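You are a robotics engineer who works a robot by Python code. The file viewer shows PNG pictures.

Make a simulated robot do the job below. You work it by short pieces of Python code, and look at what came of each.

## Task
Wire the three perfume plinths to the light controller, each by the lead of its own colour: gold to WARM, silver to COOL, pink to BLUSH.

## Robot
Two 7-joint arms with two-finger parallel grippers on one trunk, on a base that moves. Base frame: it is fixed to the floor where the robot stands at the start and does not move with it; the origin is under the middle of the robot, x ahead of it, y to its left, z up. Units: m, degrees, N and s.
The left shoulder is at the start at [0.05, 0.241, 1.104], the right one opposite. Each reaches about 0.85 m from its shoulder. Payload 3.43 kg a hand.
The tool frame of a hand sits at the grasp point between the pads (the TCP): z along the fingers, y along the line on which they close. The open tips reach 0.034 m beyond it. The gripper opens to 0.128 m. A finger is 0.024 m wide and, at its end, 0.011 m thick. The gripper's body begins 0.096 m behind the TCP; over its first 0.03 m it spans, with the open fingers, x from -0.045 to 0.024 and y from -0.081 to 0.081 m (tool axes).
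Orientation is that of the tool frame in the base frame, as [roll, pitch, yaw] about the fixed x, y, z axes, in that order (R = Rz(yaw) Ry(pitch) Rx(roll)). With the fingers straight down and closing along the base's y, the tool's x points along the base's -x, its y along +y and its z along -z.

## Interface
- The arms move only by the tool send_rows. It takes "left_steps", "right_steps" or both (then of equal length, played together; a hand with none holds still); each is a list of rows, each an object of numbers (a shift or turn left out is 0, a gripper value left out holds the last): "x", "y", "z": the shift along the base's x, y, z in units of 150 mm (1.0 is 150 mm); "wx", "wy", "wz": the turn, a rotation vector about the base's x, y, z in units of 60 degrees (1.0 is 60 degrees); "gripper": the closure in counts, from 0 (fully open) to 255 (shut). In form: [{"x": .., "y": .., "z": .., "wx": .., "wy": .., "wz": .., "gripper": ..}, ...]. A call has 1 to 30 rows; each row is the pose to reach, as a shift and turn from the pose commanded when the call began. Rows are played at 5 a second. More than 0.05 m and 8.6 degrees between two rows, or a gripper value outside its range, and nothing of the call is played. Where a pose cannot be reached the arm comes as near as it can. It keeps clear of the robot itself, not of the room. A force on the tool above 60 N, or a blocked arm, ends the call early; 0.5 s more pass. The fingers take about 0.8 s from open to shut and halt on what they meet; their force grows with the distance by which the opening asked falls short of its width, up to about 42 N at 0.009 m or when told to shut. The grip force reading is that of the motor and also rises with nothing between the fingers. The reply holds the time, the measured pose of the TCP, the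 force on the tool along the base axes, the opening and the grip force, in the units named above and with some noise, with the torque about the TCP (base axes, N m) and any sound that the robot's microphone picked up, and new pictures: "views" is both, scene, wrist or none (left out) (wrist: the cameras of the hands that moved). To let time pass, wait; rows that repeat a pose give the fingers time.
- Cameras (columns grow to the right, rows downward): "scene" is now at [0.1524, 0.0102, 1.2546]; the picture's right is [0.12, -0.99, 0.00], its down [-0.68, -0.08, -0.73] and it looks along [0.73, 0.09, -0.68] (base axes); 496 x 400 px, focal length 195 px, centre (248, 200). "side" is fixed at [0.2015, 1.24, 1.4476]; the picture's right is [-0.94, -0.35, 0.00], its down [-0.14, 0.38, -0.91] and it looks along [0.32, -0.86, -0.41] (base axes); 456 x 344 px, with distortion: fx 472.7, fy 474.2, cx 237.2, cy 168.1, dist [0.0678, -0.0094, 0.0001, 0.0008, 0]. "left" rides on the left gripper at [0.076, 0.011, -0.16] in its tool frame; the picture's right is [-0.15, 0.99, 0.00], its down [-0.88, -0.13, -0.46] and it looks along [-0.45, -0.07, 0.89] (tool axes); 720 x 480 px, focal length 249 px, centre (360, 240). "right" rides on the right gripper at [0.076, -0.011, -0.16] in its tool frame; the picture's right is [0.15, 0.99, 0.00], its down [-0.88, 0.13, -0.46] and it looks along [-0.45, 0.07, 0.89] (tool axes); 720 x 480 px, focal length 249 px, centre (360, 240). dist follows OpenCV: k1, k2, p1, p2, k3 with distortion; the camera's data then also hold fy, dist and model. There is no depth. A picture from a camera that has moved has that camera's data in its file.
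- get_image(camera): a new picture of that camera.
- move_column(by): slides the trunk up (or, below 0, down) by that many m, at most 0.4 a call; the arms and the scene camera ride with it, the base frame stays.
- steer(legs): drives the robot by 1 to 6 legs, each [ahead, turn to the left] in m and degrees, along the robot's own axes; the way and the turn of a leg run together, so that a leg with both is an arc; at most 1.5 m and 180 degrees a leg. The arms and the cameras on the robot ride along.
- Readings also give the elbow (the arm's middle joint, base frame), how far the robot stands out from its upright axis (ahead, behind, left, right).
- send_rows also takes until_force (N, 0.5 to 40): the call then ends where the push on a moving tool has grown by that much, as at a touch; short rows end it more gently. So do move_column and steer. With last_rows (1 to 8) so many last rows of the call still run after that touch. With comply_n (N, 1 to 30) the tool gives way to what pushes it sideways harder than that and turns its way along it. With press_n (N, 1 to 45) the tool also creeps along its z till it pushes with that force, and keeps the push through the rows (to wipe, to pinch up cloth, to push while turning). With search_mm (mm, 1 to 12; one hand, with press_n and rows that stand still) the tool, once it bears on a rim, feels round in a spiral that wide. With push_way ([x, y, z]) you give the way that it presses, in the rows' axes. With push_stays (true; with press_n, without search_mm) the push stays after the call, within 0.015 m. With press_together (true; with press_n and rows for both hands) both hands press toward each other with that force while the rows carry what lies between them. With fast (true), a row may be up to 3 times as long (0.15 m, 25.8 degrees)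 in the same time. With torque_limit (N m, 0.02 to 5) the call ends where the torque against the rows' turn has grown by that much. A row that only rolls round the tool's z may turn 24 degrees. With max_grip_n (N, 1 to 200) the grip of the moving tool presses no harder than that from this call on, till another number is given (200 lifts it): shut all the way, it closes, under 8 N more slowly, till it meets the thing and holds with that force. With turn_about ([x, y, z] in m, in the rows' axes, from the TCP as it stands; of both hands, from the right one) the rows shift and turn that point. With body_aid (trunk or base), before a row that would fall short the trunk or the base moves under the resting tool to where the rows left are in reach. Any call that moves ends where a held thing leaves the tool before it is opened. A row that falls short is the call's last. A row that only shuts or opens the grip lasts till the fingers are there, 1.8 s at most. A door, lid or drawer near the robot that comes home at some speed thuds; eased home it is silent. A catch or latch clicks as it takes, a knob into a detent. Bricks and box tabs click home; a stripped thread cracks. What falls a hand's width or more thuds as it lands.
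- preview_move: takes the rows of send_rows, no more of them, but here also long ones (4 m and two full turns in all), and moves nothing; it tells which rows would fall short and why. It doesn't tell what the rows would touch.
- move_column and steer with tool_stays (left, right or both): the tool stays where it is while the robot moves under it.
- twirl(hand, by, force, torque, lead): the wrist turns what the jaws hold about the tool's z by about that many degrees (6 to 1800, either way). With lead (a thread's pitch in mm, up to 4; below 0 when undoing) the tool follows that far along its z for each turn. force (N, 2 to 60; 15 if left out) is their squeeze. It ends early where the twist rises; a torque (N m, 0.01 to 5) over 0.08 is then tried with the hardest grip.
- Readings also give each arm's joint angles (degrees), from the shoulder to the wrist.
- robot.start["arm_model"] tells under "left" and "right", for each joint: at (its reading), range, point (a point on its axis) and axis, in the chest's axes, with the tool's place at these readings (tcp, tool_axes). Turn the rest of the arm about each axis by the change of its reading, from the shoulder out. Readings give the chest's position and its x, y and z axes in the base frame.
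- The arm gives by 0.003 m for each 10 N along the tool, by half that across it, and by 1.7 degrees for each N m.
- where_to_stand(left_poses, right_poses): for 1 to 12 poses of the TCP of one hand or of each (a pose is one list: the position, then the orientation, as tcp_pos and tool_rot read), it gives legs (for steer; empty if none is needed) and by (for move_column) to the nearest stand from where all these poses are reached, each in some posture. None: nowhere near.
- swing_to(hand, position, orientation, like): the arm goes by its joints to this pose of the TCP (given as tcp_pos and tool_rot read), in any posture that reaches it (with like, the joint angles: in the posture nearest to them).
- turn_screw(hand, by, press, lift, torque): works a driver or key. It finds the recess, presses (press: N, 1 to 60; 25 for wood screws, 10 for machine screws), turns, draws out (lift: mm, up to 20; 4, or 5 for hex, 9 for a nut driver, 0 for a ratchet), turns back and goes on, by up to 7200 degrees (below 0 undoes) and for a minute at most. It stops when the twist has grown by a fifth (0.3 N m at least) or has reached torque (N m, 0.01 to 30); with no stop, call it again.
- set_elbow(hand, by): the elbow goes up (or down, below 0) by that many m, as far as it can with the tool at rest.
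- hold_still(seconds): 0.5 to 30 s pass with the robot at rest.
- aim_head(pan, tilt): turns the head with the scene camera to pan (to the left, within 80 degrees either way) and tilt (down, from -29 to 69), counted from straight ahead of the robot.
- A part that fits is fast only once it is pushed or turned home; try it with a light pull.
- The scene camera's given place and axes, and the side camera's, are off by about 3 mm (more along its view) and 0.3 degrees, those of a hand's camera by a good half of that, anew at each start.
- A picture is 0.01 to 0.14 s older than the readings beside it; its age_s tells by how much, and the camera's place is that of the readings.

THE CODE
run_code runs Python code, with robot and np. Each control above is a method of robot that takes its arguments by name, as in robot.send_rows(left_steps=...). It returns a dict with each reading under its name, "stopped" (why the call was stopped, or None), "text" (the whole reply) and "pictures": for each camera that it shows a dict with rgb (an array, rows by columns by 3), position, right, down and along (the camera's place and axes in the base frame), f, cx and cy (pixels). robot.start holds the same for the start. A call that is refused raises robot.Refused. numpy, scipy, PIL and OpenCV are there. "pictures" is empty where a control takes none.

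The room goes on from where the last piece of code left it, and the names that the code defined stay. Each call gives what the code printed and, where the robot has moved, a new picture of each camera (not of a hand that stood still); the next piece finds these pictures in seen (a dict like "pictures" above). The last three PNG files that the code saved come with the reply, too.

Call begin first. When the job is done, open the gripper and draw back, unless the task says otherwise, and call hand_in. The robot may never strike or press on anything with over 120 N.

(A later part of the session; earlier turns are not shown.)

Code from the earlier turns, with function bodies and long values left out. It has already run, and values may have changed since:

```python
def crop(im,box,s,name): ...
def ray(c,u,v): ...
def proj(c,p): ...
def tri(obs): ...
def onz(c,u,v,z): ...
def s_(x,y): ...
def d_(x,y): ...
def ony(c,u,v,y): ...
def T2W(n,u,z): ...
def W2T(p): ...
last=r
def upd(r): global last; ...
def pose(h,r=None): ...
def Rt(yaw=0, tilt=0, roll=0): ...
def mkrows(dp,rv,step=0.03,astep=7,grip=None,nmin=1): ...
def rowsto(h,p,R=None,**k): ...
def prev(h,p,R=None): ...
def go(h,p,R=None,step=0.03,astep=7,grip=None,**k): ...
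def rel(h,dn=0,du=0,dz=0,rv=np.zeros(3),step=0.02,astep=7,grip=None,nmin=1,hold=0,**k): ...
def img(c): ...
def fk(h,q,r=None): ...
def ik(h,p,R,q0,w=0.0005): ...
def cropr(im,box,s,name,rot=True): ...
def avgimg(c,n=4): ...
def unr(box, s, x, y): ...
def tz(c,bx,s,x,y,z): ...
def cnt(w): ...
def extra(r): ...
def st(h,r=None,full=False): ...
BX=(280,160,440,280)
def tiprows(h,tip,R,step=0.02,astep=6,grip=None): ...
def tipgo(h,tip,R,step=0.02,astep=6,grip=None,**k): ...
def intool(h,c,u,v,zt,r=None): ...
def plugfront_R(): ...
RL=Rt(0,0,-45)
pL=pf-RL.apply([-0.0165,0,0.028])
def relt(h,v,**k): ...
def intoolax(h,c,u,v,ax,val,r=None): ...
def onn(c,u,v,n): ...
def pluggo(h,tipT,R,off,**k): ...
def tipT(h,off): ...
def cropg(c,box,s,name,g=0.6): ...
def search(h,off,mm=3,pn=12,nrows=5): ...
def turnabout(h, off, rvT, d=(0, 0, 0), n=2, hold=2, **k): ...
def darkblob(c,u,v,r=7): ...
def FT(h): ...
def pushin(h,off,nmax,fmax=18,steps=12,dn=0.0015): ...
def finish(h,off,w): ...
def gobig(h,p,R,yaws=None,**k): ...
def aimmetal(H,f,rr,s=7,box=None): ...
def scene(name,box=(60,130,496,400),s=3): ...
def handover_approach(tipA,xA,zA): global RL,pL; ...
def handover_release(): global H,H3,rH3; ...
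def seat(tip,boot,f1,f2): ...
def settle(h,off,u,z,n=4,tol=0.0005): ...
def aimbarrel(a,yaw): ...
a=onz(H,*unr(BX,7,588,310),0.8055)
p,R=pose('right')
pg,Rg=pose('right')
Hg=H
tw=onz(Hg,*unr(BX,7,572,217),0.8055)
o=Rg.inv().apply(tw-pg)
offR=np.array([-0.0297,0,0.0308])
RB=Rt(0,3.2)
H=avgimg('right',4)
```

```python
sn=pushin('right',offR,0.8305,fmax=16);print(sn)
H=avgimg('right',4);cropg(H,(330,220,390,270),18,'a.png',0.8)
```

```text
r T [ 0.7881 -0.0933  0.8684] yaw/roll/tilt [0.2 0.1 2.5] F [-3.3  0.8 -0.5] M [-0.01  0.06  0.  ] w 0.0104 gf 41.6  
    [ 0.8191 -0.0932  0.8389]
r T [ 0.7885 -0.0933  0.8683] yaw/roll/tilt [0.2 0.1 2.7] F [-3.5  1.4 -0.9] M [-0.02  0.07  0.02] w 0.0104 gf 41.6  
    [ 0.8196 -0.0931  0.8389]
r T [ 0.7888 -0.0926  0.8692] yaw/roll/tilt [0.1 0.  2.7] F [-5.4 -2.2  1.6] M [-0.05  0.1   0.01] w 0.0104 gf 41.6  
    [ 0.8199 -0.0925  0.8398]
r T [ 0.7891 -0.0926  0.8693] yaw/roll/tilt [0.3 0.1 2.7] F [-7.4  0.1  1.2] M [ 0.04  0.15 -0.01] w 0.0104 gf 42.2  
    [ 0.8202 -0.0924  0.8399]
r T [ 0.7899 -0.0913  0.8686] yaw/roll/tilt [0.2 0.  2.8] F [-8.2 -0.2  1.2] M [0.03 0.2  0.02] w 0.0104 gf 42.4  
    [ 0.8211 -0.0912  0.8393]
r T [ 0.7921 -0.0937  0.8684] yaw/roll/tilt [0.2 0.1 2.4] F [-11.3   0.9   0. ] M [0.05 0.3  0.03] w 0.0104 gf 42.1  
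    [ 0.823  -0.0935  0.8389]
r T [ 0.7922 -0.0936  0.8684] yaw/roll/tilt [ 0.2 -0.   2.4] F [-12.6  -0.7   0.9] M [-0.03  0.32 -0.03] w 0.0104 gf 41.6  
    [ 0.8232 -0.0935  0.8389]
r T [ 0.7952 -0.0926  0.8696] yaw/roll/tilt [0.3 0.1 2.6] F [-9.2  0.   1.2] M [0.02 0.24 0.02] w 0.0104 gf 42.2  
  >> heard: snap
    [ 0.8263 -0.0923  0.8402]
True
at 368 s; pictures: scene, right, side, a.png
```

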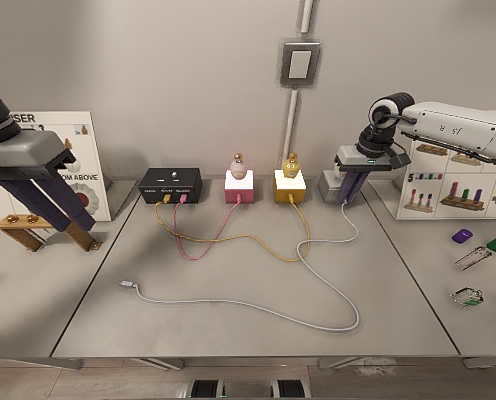

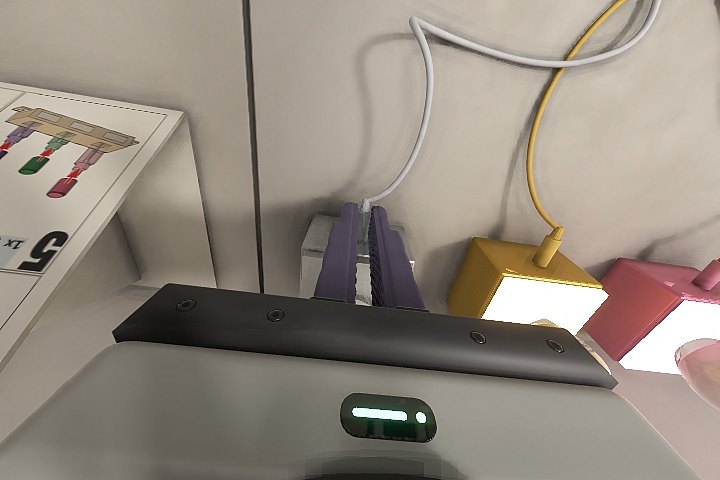

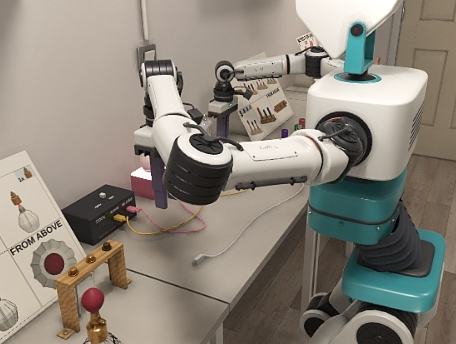

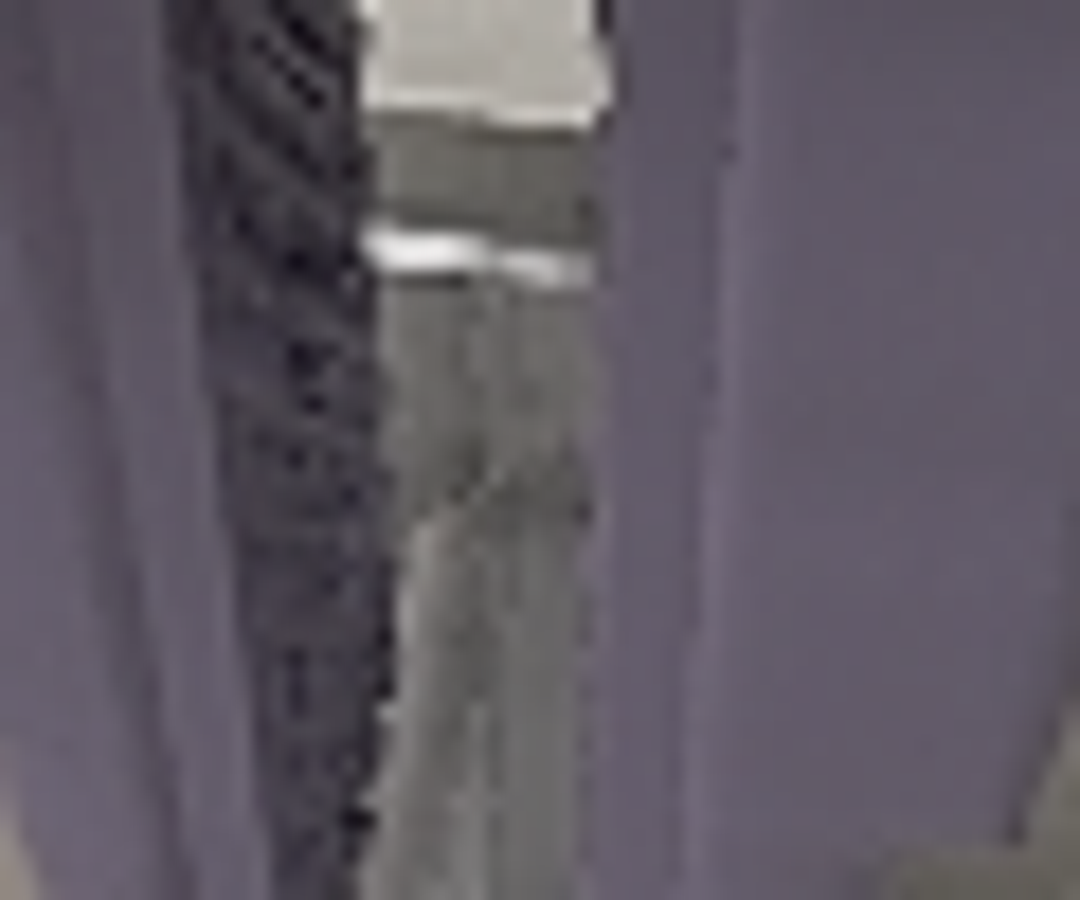

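```python
finish('right',offR,0.024)
go('right',T2W(0.66,-0.06,1.0),Rt(0,5))
go('left',T2W(0.56,0.47,0.95),Rt(85,0),grip=cnt(0.03))
go('left',T2W(0.555,0.472,0.865),Rt(83,0))
H=avgimg('left',3);cropr(H['rgb'],BX,7,'a.png')
```

```text
r T [ 0.7956 -0.0923  0.8694] yaw/roll/tilt [0.2 0.  2.9] F [-11.6   2.4   2.3] M [ 0.05  0.28 -0.03] w 0.0104 gf 42.2  
    [ 0.8268 -0.0922  0.8401]
r T [ 0.7954 -0.0923  0.8693] yaw/roll/tilt [0.3 0.  3.3] F [-3.9  0.9 -2.2] M [0.03 0.16 0.02] w 0.0104 gf 41.6  
    [ 0.8268 -0.0922  0.8403]
r T [ 0.7954 -0.0923  0.8692] yaw/roll/tilt [0.  0.3 3.3] F [-3.2 -1.   1.1] M [-0.03  0.11 -0.01] w 0.0104 gf 41.7  
    [ 0.8268 -0.0922  0.8402]
r T [ 0.7953 -0.0924  0.8692] yaw/roll/tilt [0.1 0.4 3.5] F [-0.   1.3 -2. ] M [0.   0.07 0.  ] w 0.0104 gf 42.2  
    [ 0.8269 -0.0922  0.8403]
r T [ 0.7952 -0.0923  0.8691] yaw/roll/tilt [-0.1  0.4  3.7] F [ 1.3 -3.5 -2. ] M [-0.06 -0.01 -0.05] w 0.0104 gf 42.0  
    [ 0.8268 -0.0921  0.8403]
r T [ 0.7951 -0.0925  0.8691] yaw/roll/tilt [0.2 0.4 3.8] F [ 4.3 -0.4 -2.8] M [-0.   -0.05 -0.02] w 0.0104 gf 42.2  
    [ 0.8268 -0.0921  0.8403]
r T [ 0.7952 -0.0926  0.8691] yaw/roll/tilt [0.2 0.4 3.6] F [ 1.5  1.3 -2.5] M [0.04 0.03 0.  ] w 0.0104 gf 41.6  
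    [ 0.8268 -0.0922  0.8402]
r T [ 0.7952 -0.0937  0.8685] yaw/roll/tilt [0.4 0.4 3.1] F [ 0.4 -0.5  0.2] M [-0.01  0.01 -0.02] w 0.0245 gf 0.0  
r T [ 0.794  -0.093   0.8691] yaw/roll/tilt [0.4 0.4 3.1] F [-0.6 -0.8  0.2] M [ 0.   -0.02 -0.01] w 0.0245 gf 0.0  
r T [ 0.7923 -0.0916  0.8941] yaw/roll/tilt [0.4 0.4 3.2] F [-1.  -0.2 -1. ] M [ 0.01 -0.04 -0.01] w 0.0245 gf 0.1  
r T [ 0.7726 -0.0929  0.9335] yaw/roll/tilt [0.2 0.2 3.3] F [-0.7 -0.1 -0.1] M [ 0.   -0.04 -0.01] w 0.0245 gf 0.1  
r T [ 0.6593 -0.0625  1.0011] yaw/roll/tilt [-0.1 -0.1  5.3] F [-1.  -0.  -0.5] M [ 0.04 -0.01  0.01] w 0.0245 gf 0.1  
l T [0.5594 0.4704 0.9479] yaw/roll/tilt [85.2  0.  -0. ] F [-0.4  0.1  0.5] M [-0.02 -0.    0.01] w 0.0294 gf 0.1  
l T [0.5556 0.4711 0.8655] yaw/roll/tilt [82.9  0.2  0.1] F [0.7 0.2 0.1] M [-0.02  0.04  0.01] w 0.0294 gf 0.0
at 383 s; pictures: scene, right, left, side, a.png
```

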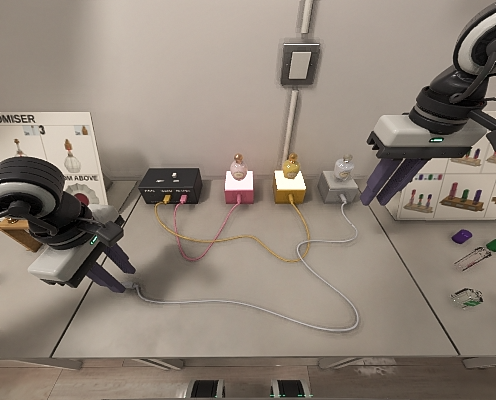

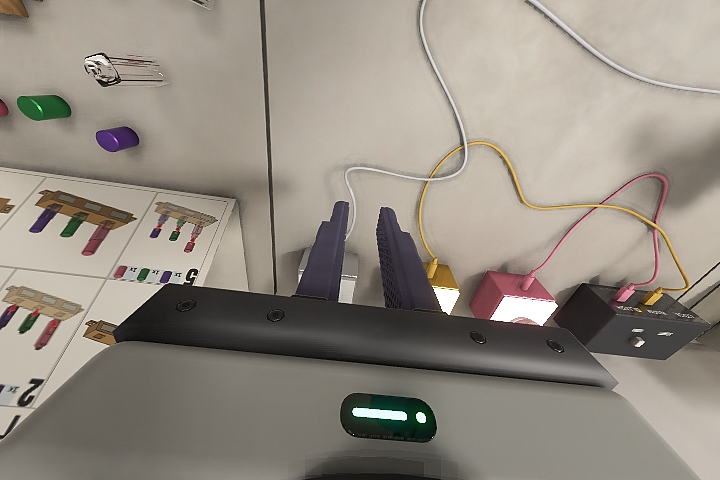

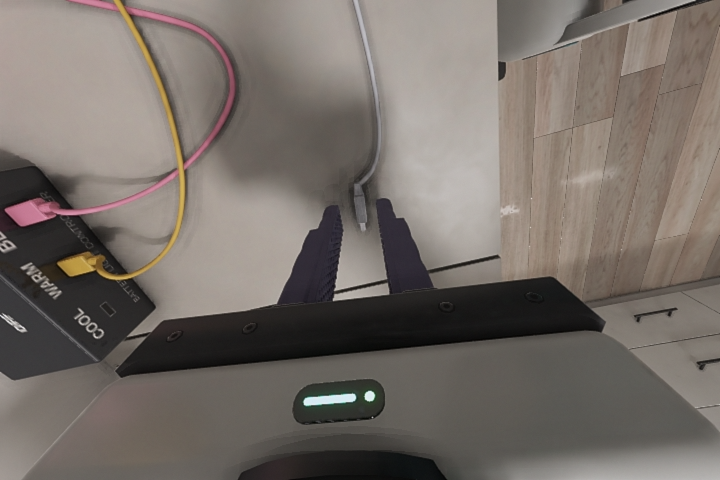

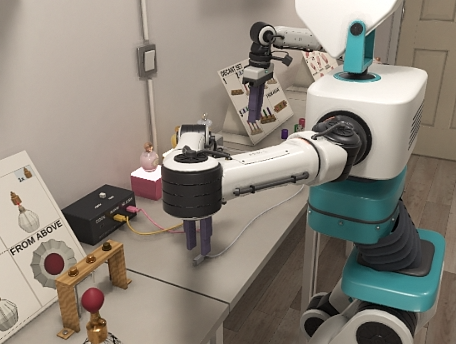

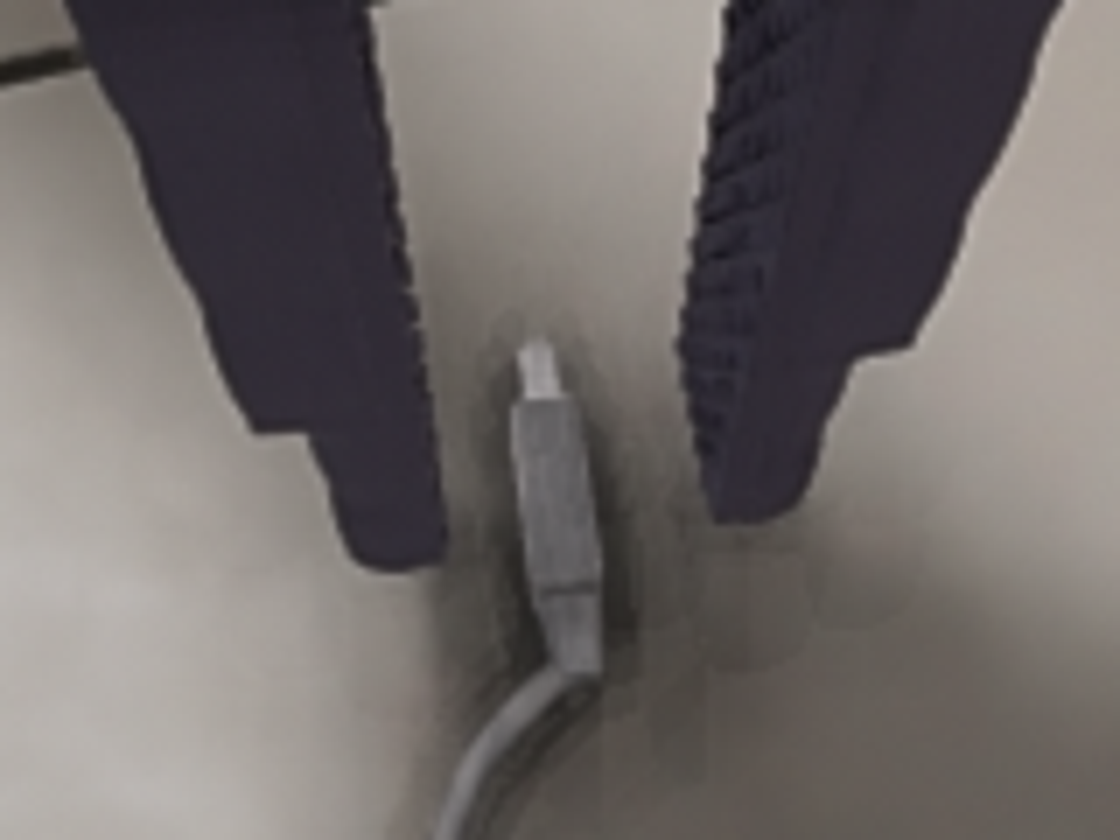

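```python
a=tz(H,BX,7,545,402,0.8155);b=tz(H,BX,7,567,578,0.8155);yaw=np.degrees(np.arctan2(a[1]-b[1],a[0]-b[0]));c=(a+b)/2;print(a,b,yaw)
go('left',T2W(c[0],c[1],0.837),Rt(yaw,0),step=0.006,until_force=3)
rel('left',grip=255,hold=4,max_grip_n=30)
zg=pose('left')[0][2]
rel('left',dz=0.015)
go('left',T2W(0.57,0.39,0.86),Rt(50,0),step=0.012,astep=4)
go('left',T2W(0.585,0.28,0.852),Rt(12,0),step=0.012,astep=4)
go('left',T2W(0.585,0.28,zg+0.0005),Rt(12,0),step=0.003,until_force=3)
rel('left',grip=cnt(0.035),hold=4)
rel('left',dz=0.06)
go('left',T2W(0.62,0.54,1.02),Rt(0,0))
c=scene('a.png')
go('right',T2W(0.61,0.24,0.97),Rt(15,0),grip=cnt(0.03))
go('right',T2W(0.605,0.285,0.87),Rt(15,0))
st('right',full=True)
H=avgimg('right',3);cropr(H['rgb'],BX,7,'b.png')
```

```text
[0.5553 0.4851 0.8155] [0.5517 0.4616 0.8155] 81.2904835779949
l T [0.5526 0.4749 0.838 ] yaw/roll/tilt [81.4 -0.2  0.3] F [ 0.9 -1.6  0. ] M [-0.03  0.02 -0.02] w 0.0294 gf 0.1  
l T [0.5526 0.4753 0.8381] yaw/roll/tilt [81.5 -0.3 -0.3] F [-0.2  1.  -1. ] M [0.02 0.   0.01] w 0.0078 gf 32.6  
l T [0.5523 0.473  0.8535] yaw/roll/tilt [81.4 -0.4 -0.4] F [ 0.1 -0.8 -0.3] M [-0.02 -0.04  0.03] w 0.0078 gf 33.2  
l T [0.5709 0.3922 0.8591] yaw/roll/tilt [49.9  0.1  0.2] F [ 0.5 -0.  -0.3] M [-0.01  0.02  0.  ] w 0.0078 gf 32.6  
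l T [0.5842 0.2787 0.8526] yaw/roll/tilt [12.1  0.3 -0.1] F [-1.   0.2 -0.5] M [ 0.01 -0.01 -0.04] w 0.0078 gf 33.0  
l T [0.5859 0.2802 0.838 ] yaw/roll/tilt [11.8 -0.5  0.4] F [-0.   0.2 -0.6] M [-0.01 -0.    0.  ] w 0.0078 gf 33.0  
l T [0.5859 0.2801 0.838 ] yaw/roll/tilt [11.8 -0.4  0.4] F [-0.2  0.4  0.1] M [-0.03  0.04  0.03] w 0.035 gf 0.1  
l T [0.5855 0.2819 0.8991] yaw/roll/tilt [11.7 -0.5  0.4] F [ 0.  -0.1 -0.3] M [-0.    0.02  0.  ] w 0.035 gf 0.2  
l T [0.6182 0.5402 1.019 ] yaw/roll/tilt [ 0.4  0.2 -0.1] F [ 1.  -0.4 -0.7] M [-0.    0.02 -0.01] w 0.035 gf 0.1  
r T [0.6085 0.2423 0.9691] yaw/roll/tilt [15.2 -0.1  0.1] F [-0.8  0.5 -0.5] M [ 0.   -0.01 -0.01] w 0.0305 gf 0.1  
r T [0.6057 0.2874 0.8702] yaw/roll/tilt [15.1 -0.2  0. ] F [-0.7 -0.1  0.3] M [ 0.01 -0.01  0.02] w 0.0305 gf 0.1  
r T [0.6057 0.2874 0.8702] yaw/roll/tilt [15.1 -0.2  0. ] F [-0.7 -0.1  0.3] M [ 0.01 -0.01  0.02] w 0.0305 gf 0.1  q [  98.   -2. -100.   88.  -82.   81. -106.] elb [ 0.58 -0.01  1.15]
at 402 s; pictures: scene, right, left, side, a.png, b.png
```

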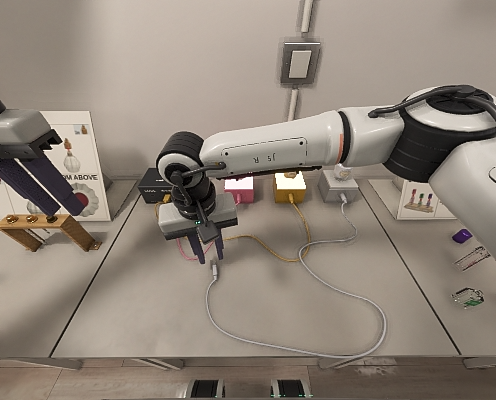

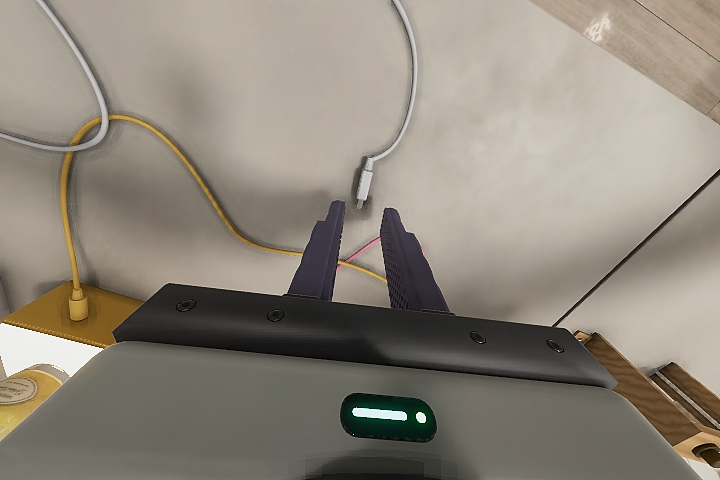

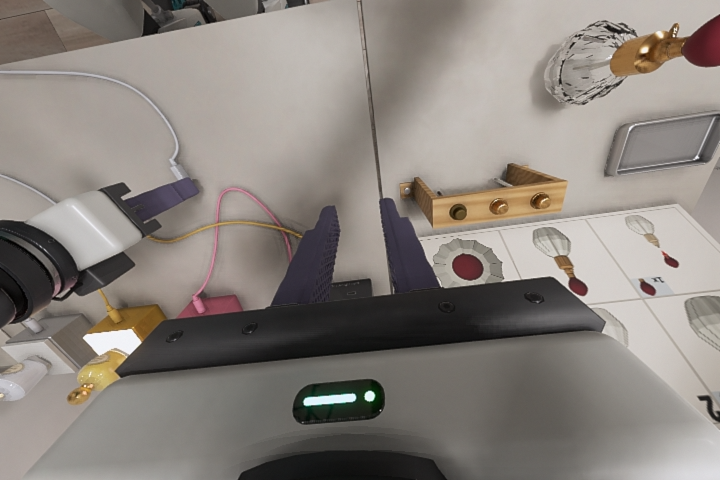

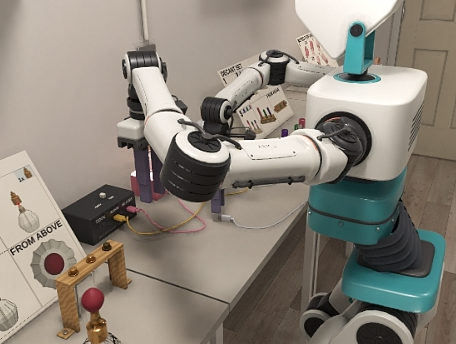

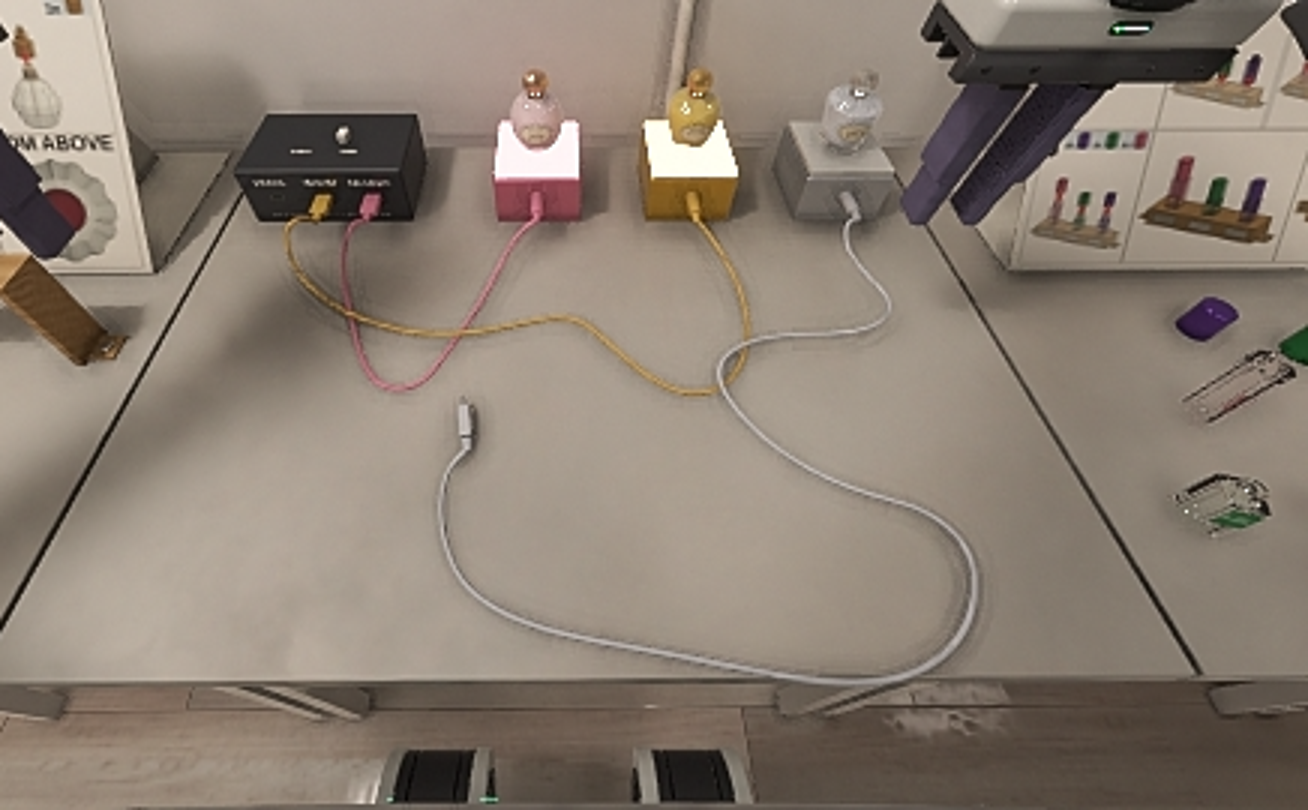

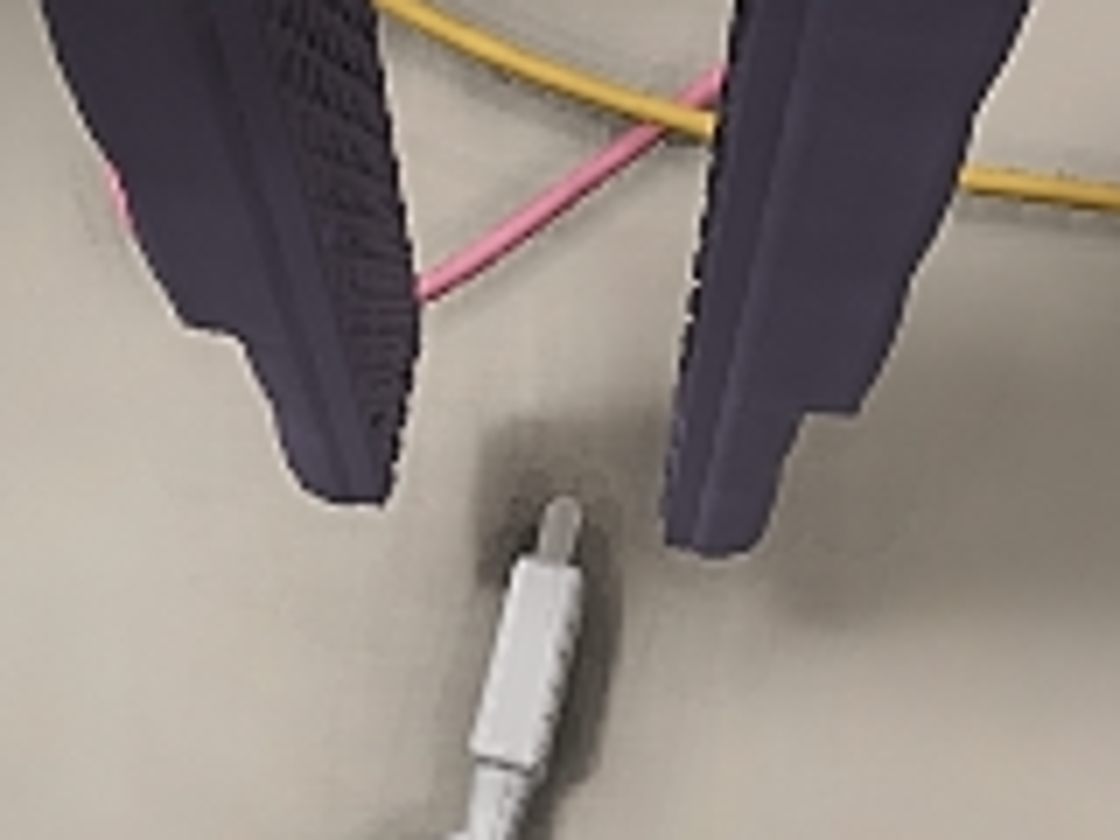

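```python
aimmetal(H,(548,563),(502,750))
H=avgimg('right',2);cropr(H['rgb'],BX,7,'a.png')
```

```text
[0.5981 0.2856 0.8155] [0.5744 0.2813 0.8155] 10.283570651135367 0.02408692591427967
r T [0.6121 0.2848 0.854 ] yaw/roll/tilt [10.2  0.2  0. ] F [ 0.  -0.2 -0.6] M [ 0.01 -0.02 -0.02] w 0.0206 gf 0.1  
r T [0.6132 0.2865 0.8376] yaw/roll/tilt [10.2  0.2  0. ] F [0.  0.6 0.5] M [-0.04 -0.02 -0.01] w 0.0206 gf 0.1
at 404 s; pictures: scene, right, side, a.png
```

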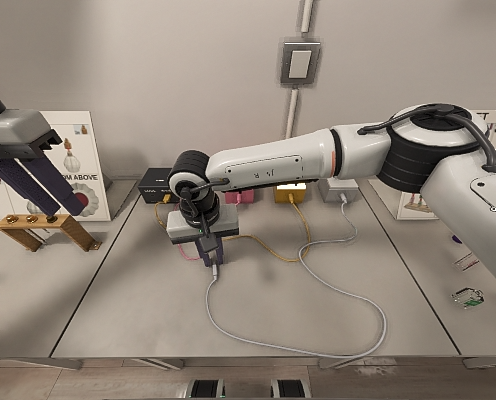

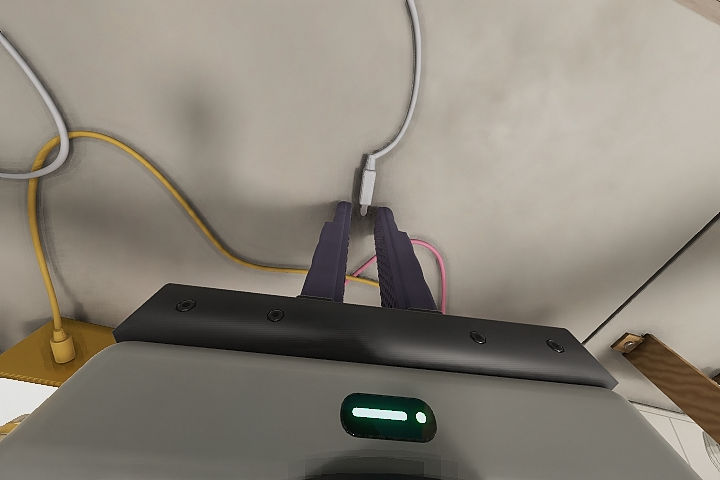

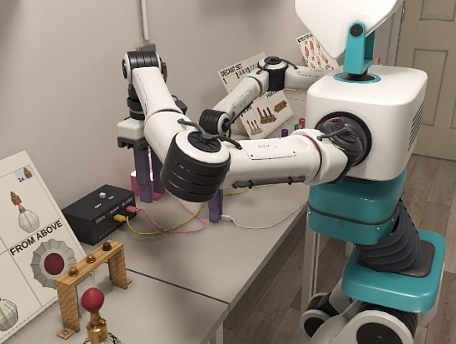

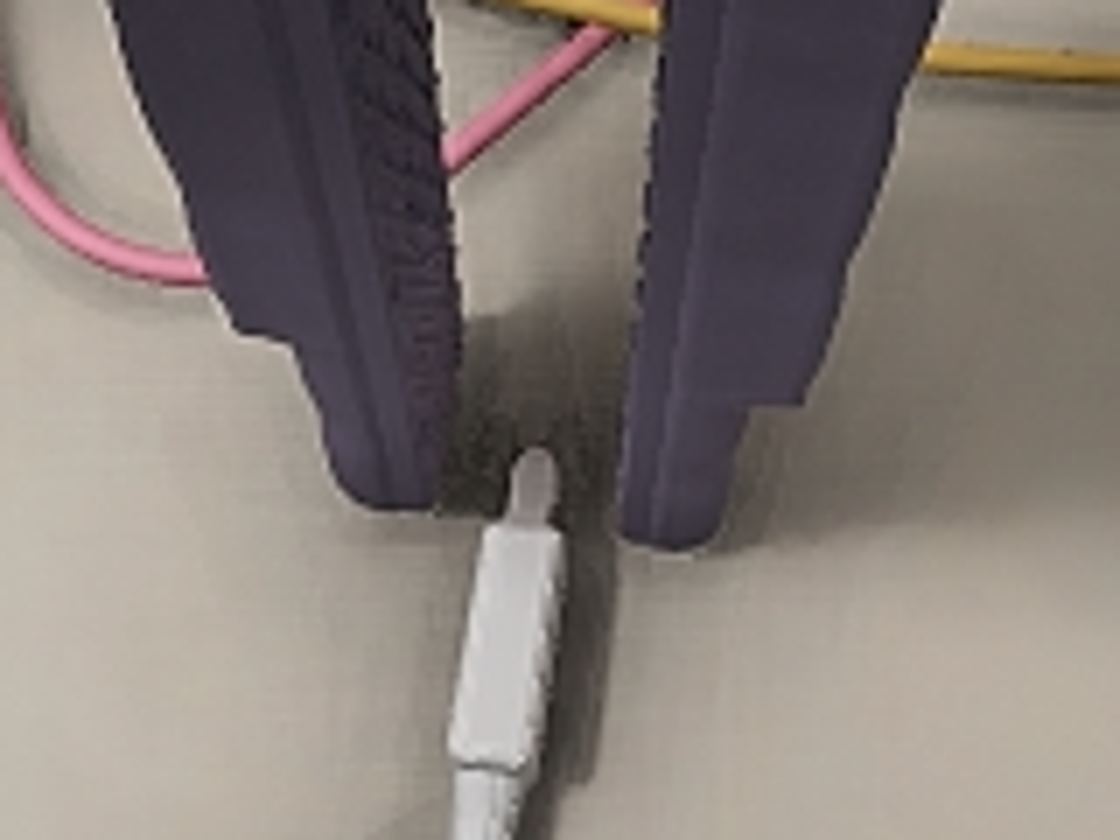

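```python
zt=pose('right')[0][2]-0.8155
bf=intool('right',H,*unr(BX,7,524,528),zt);print(bf)
relt('right',[bf[0]-0.0135,bf[1]-0.0012,0.0025],hold=2)
H=avgimg('right',2);cropr(H['rgb'],BX,7,'a.png')
rel('right',grip=255,hold=4,max_grip_n=200)
zA=pose('right')[0][2]-0.8078
rel('right',dz=0.03,step=0.01)
H=avgimg('right',2);cropr(H['rgb'],BX,7,'b.png')
```

```text
[0.0164 0.0009 0.0221]
r T [0.6108 0.2849 0.8349] yaw/roll/tilt [10.2  0.1  0.1] F [1.6 0.3 2.5] M [-0.02 -0.03  0.03] w 0.0203 gf 0.2  
r T [0.6081 0.2843 0.8334] yaw/roll/tilt [10.2  0.  -0.1] F [-1.2 -0.7  3.1] M [-0.07 -0.04  0.  ] w 0.0035 gf 42.3  
r T [0.6094 0.2845 0.864 ] yaw/roll/tilt [10.2  0.1 -0.1] F [ 0.4  0.7 -0.1] M [ 0.01 -0.03 -0.01] w 0.0035 gf 41.7
at 407 s; pictures: scene, right, side, a.png, b.png
```

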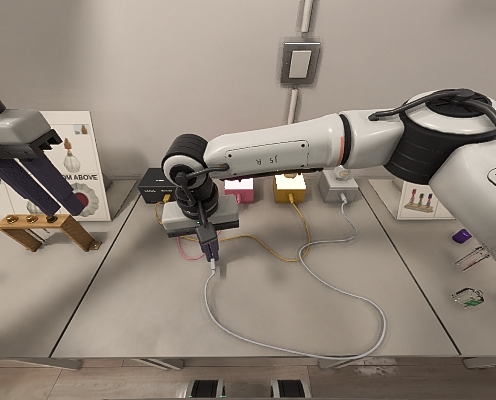

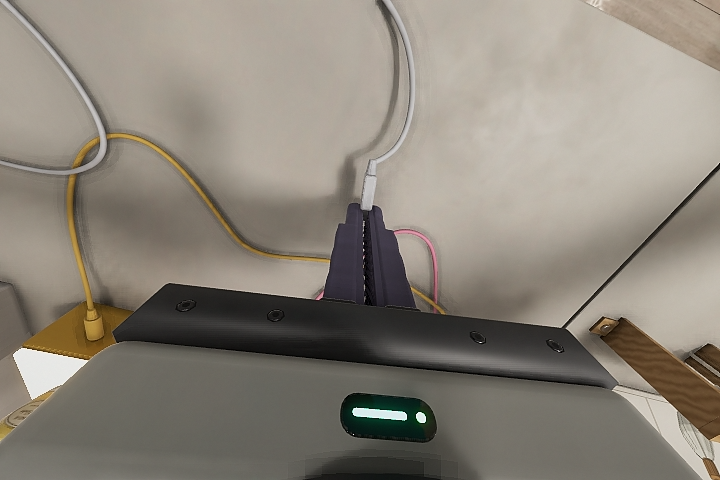

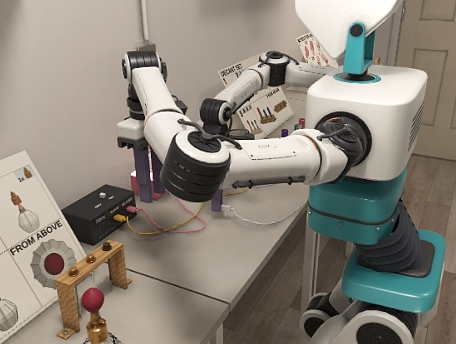

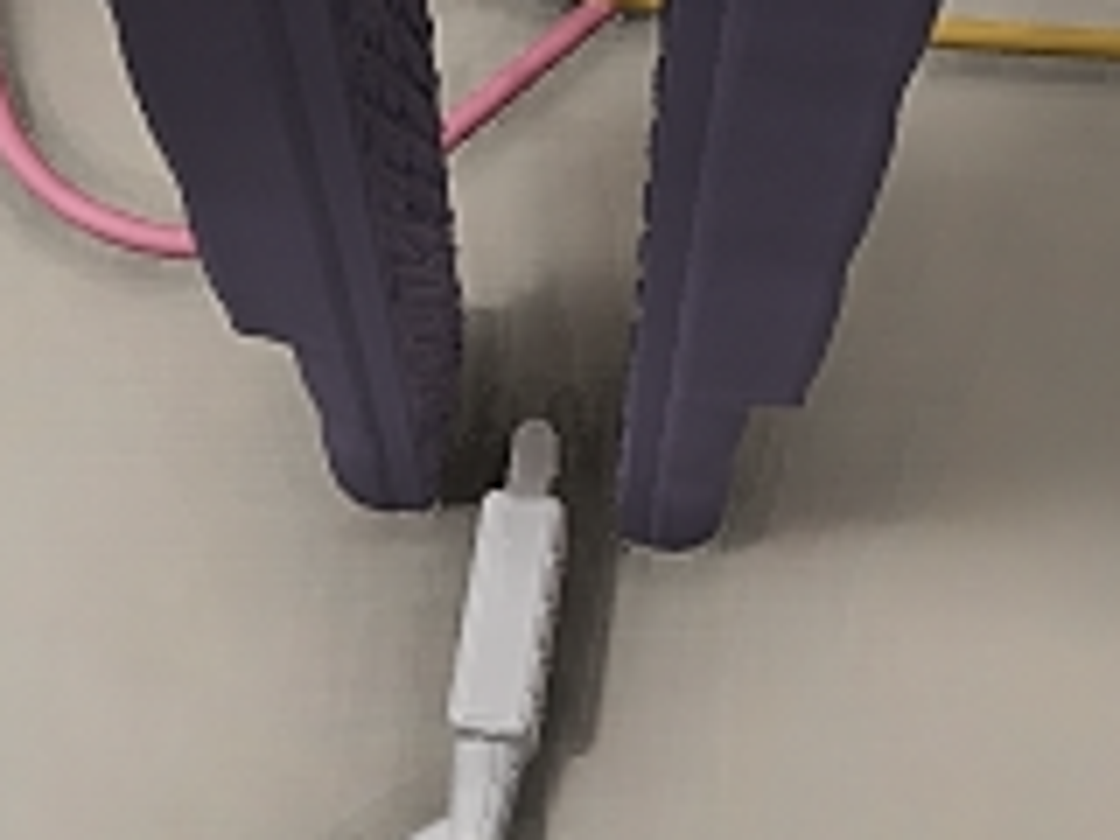

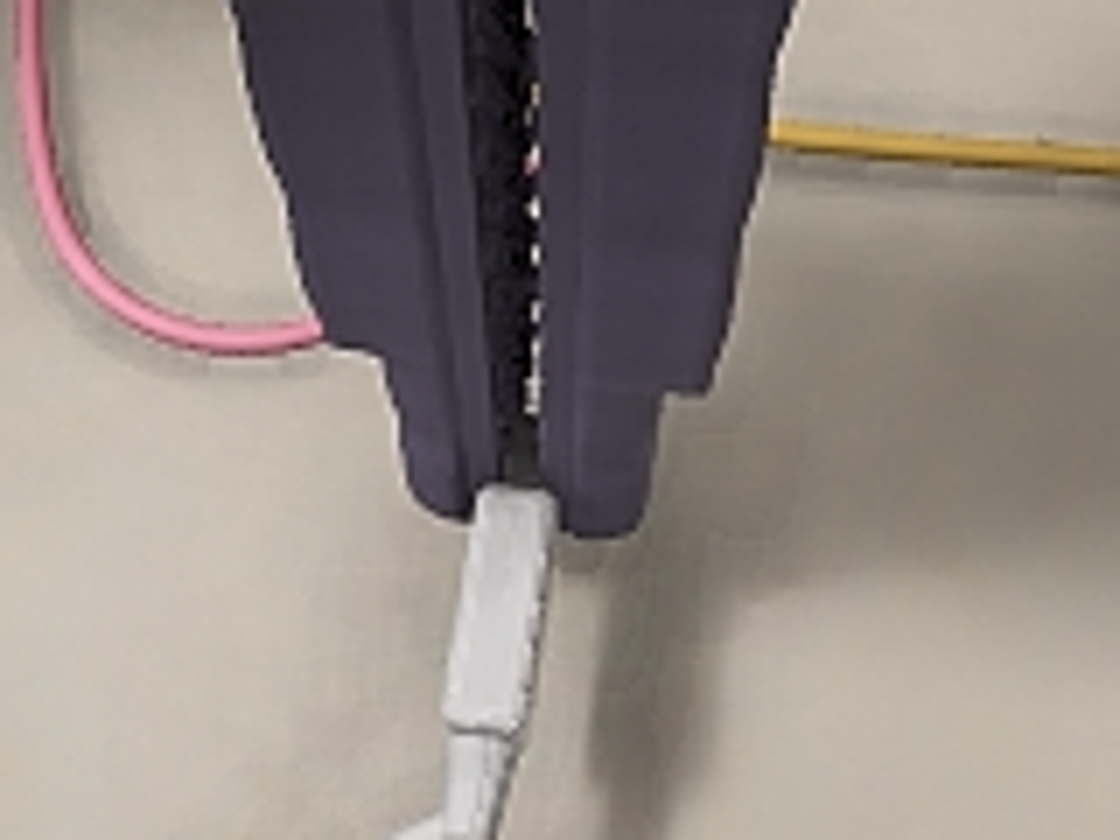

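```python
zA=0.0262;xA=0.0118
go('right',T2W(0.65,0.24,0.98),Rt(0,0),step=0.015)
handover_approach((0.68,0.25,0.99),xA,zA)
H=avgimg('left',2);cropr(H['rgb'],BX,7,'a.png')
H2=avgimg('right',2);cropr(H2['rgb'],(280,140,440,260),7,'b.png')
```

```text
r T [0.6498 0.2415 0.9815] yaw/roll/tilt [-0.  -0.2 -0. ] F [ 0.2 -0.4 -0.1] M [ 0.   -0.04 -0.01] w 0.0035 gf 41.6  
r T [0.6806 0.2257 1.0119] yaw/roll/tilt [ 0.  45.2  0.1] F [-0.2 -0.   0. ] M [ 0.02 -0.01 -0.01] w 0.0035 gf 41.9  
    tip [0.6807 0.2499 0.9879]
r T [0.6806 0.2257 1.0119] yaw/roll/tilt [ 0.  45.2  0.1] F [-0.2 -0.   0. ] M [ 0.02 -0.01 -0.01] w 0.0035 gf 41.9  q [  89.   35.  -77.  100.  -69.   61. -118.] elb [ 0.54 -0.2   1.11]
plug front [0.6689 0.2443 0.9934]
every row is in reach
l T [0.6536 0.3054 1.0557] yaw/roll/tilt [  0.2 -44.9  -0.4] F [-0.3  0.4 -0.4] M [-0.03  0.02  0.  ] w 0.032 gf 0.1  
l T [0.6511 0.2806 1.0274] yaw/roll/tilt [ -0.3 -44.9   0.3] F [ 0.2 -0.6  0.2] M [-0.02  0.01  0.02] w 0.032 gf 0.0  
l T [0.6511 0.2806 1.0274] yaw/roll/tilt [ -0.3 -44.9   0.3] F [ 0.2 -0.6  0.2] M [-0.02  0.01  0.02] w 0.032 gf 0.0  q [ 102.   54.  -90.  109.  -53.   60. -130.] elb [0.47 0.68 1.15]
at 415 s; pictures: scene, right, left, side, a.png, b.png
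```

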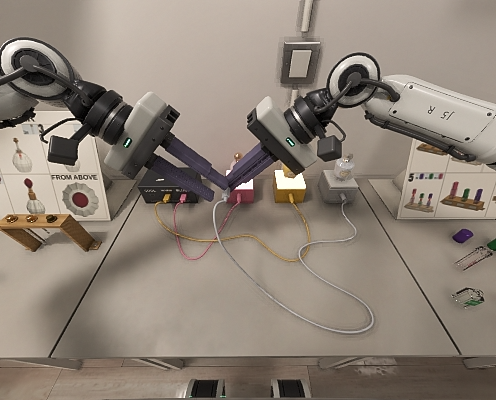

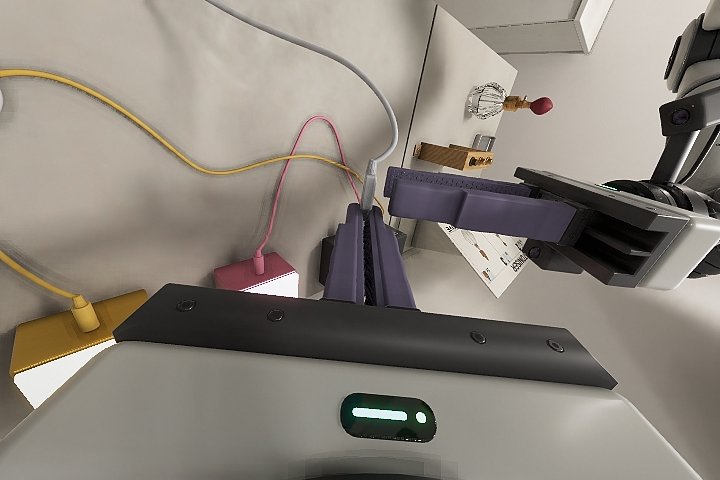

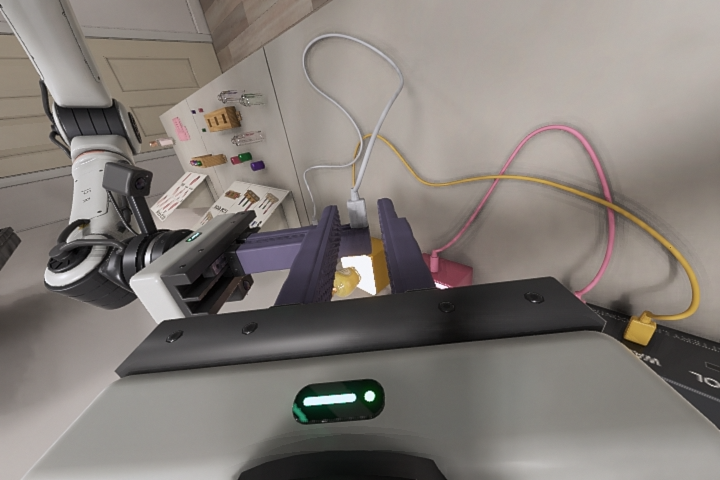

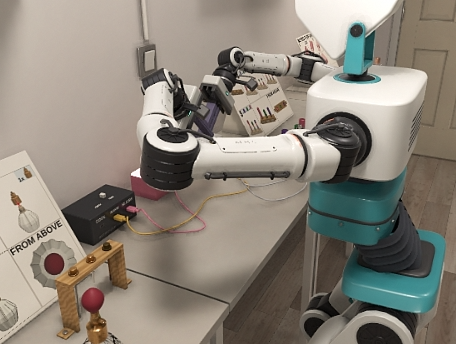

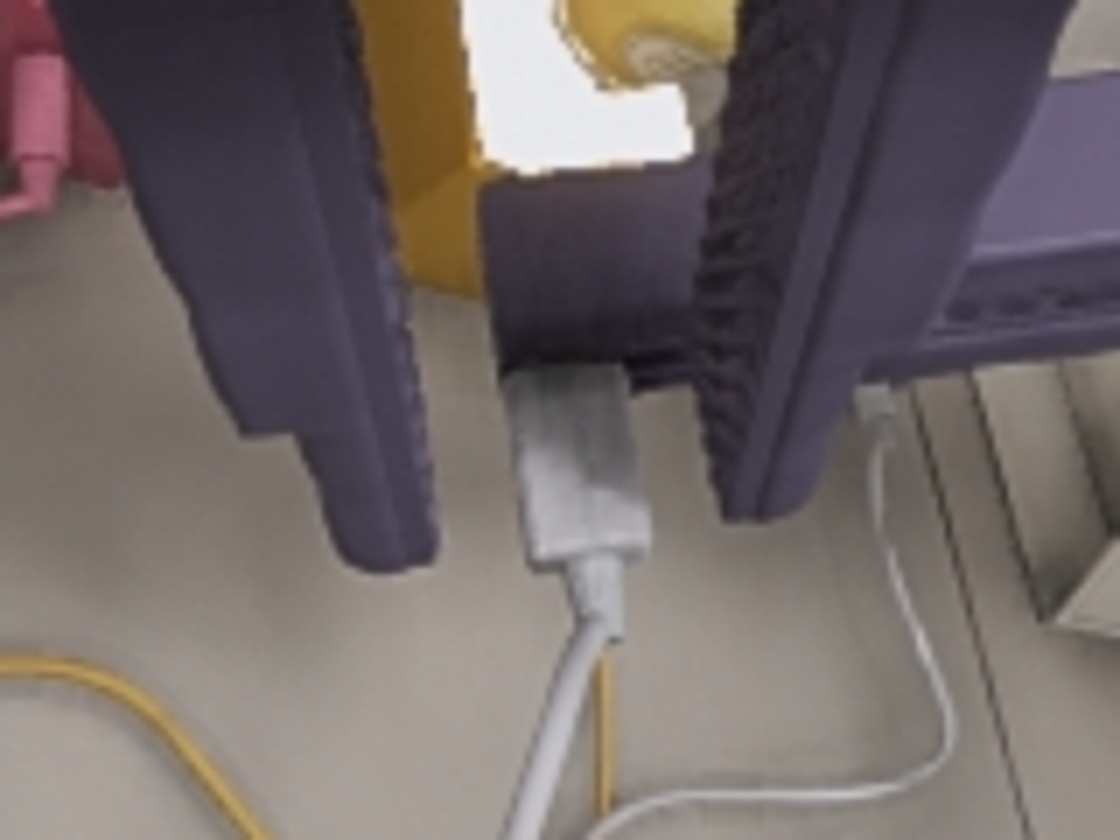

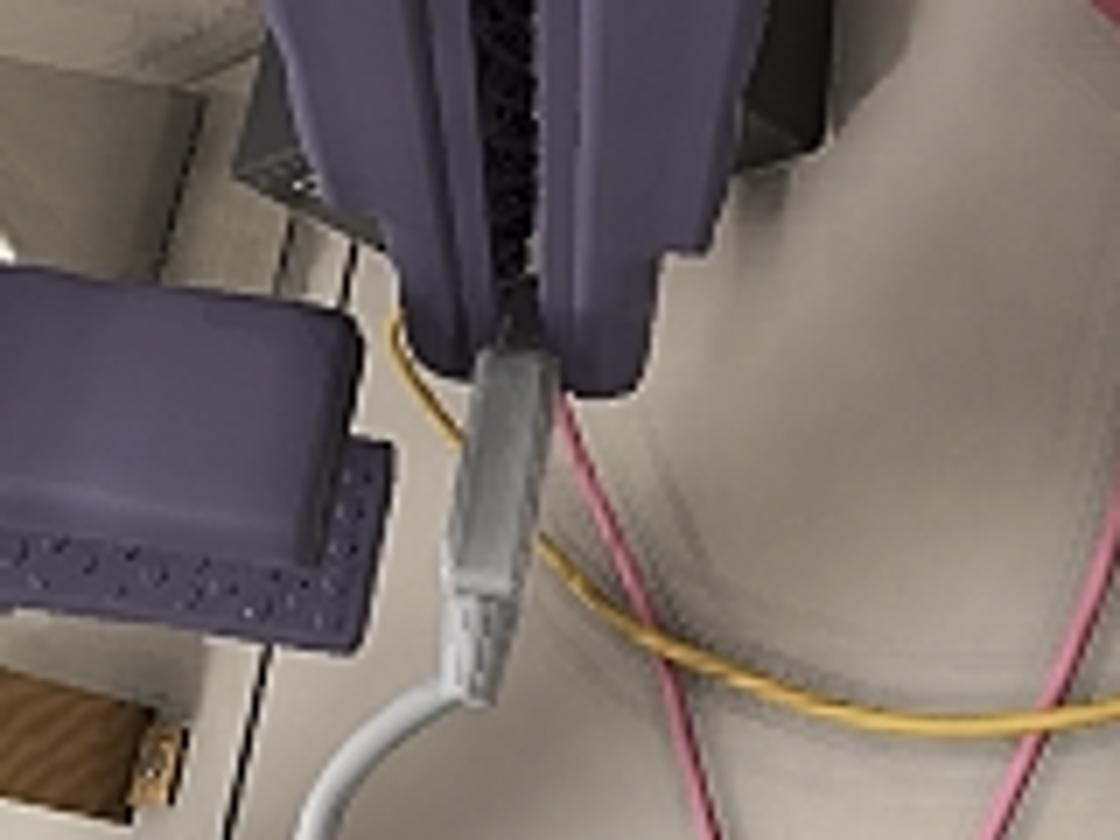

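```python
go('left',pL+RL.apply([0,-0.0012,0.0005]),RL,step=0.005,until_force=3)
H=avgimg('left',2);cropr(H['rgb'],BX,7,'a.png')
H2=avgimg('right',2);cropr(H2['rgb'],(280,140,440,260),7,'b.png')
```

```text
l T [0.6532 0.2618 1.0108] yaw/roll/tilt [ -0.3 -44.9   0.3] F [-0.3  0.3  0.3] M [-0.02  0.01  0.02] w 0.032 gf 0.1
at 417 s; pictures: scene, left, side, a.png, b.png
```

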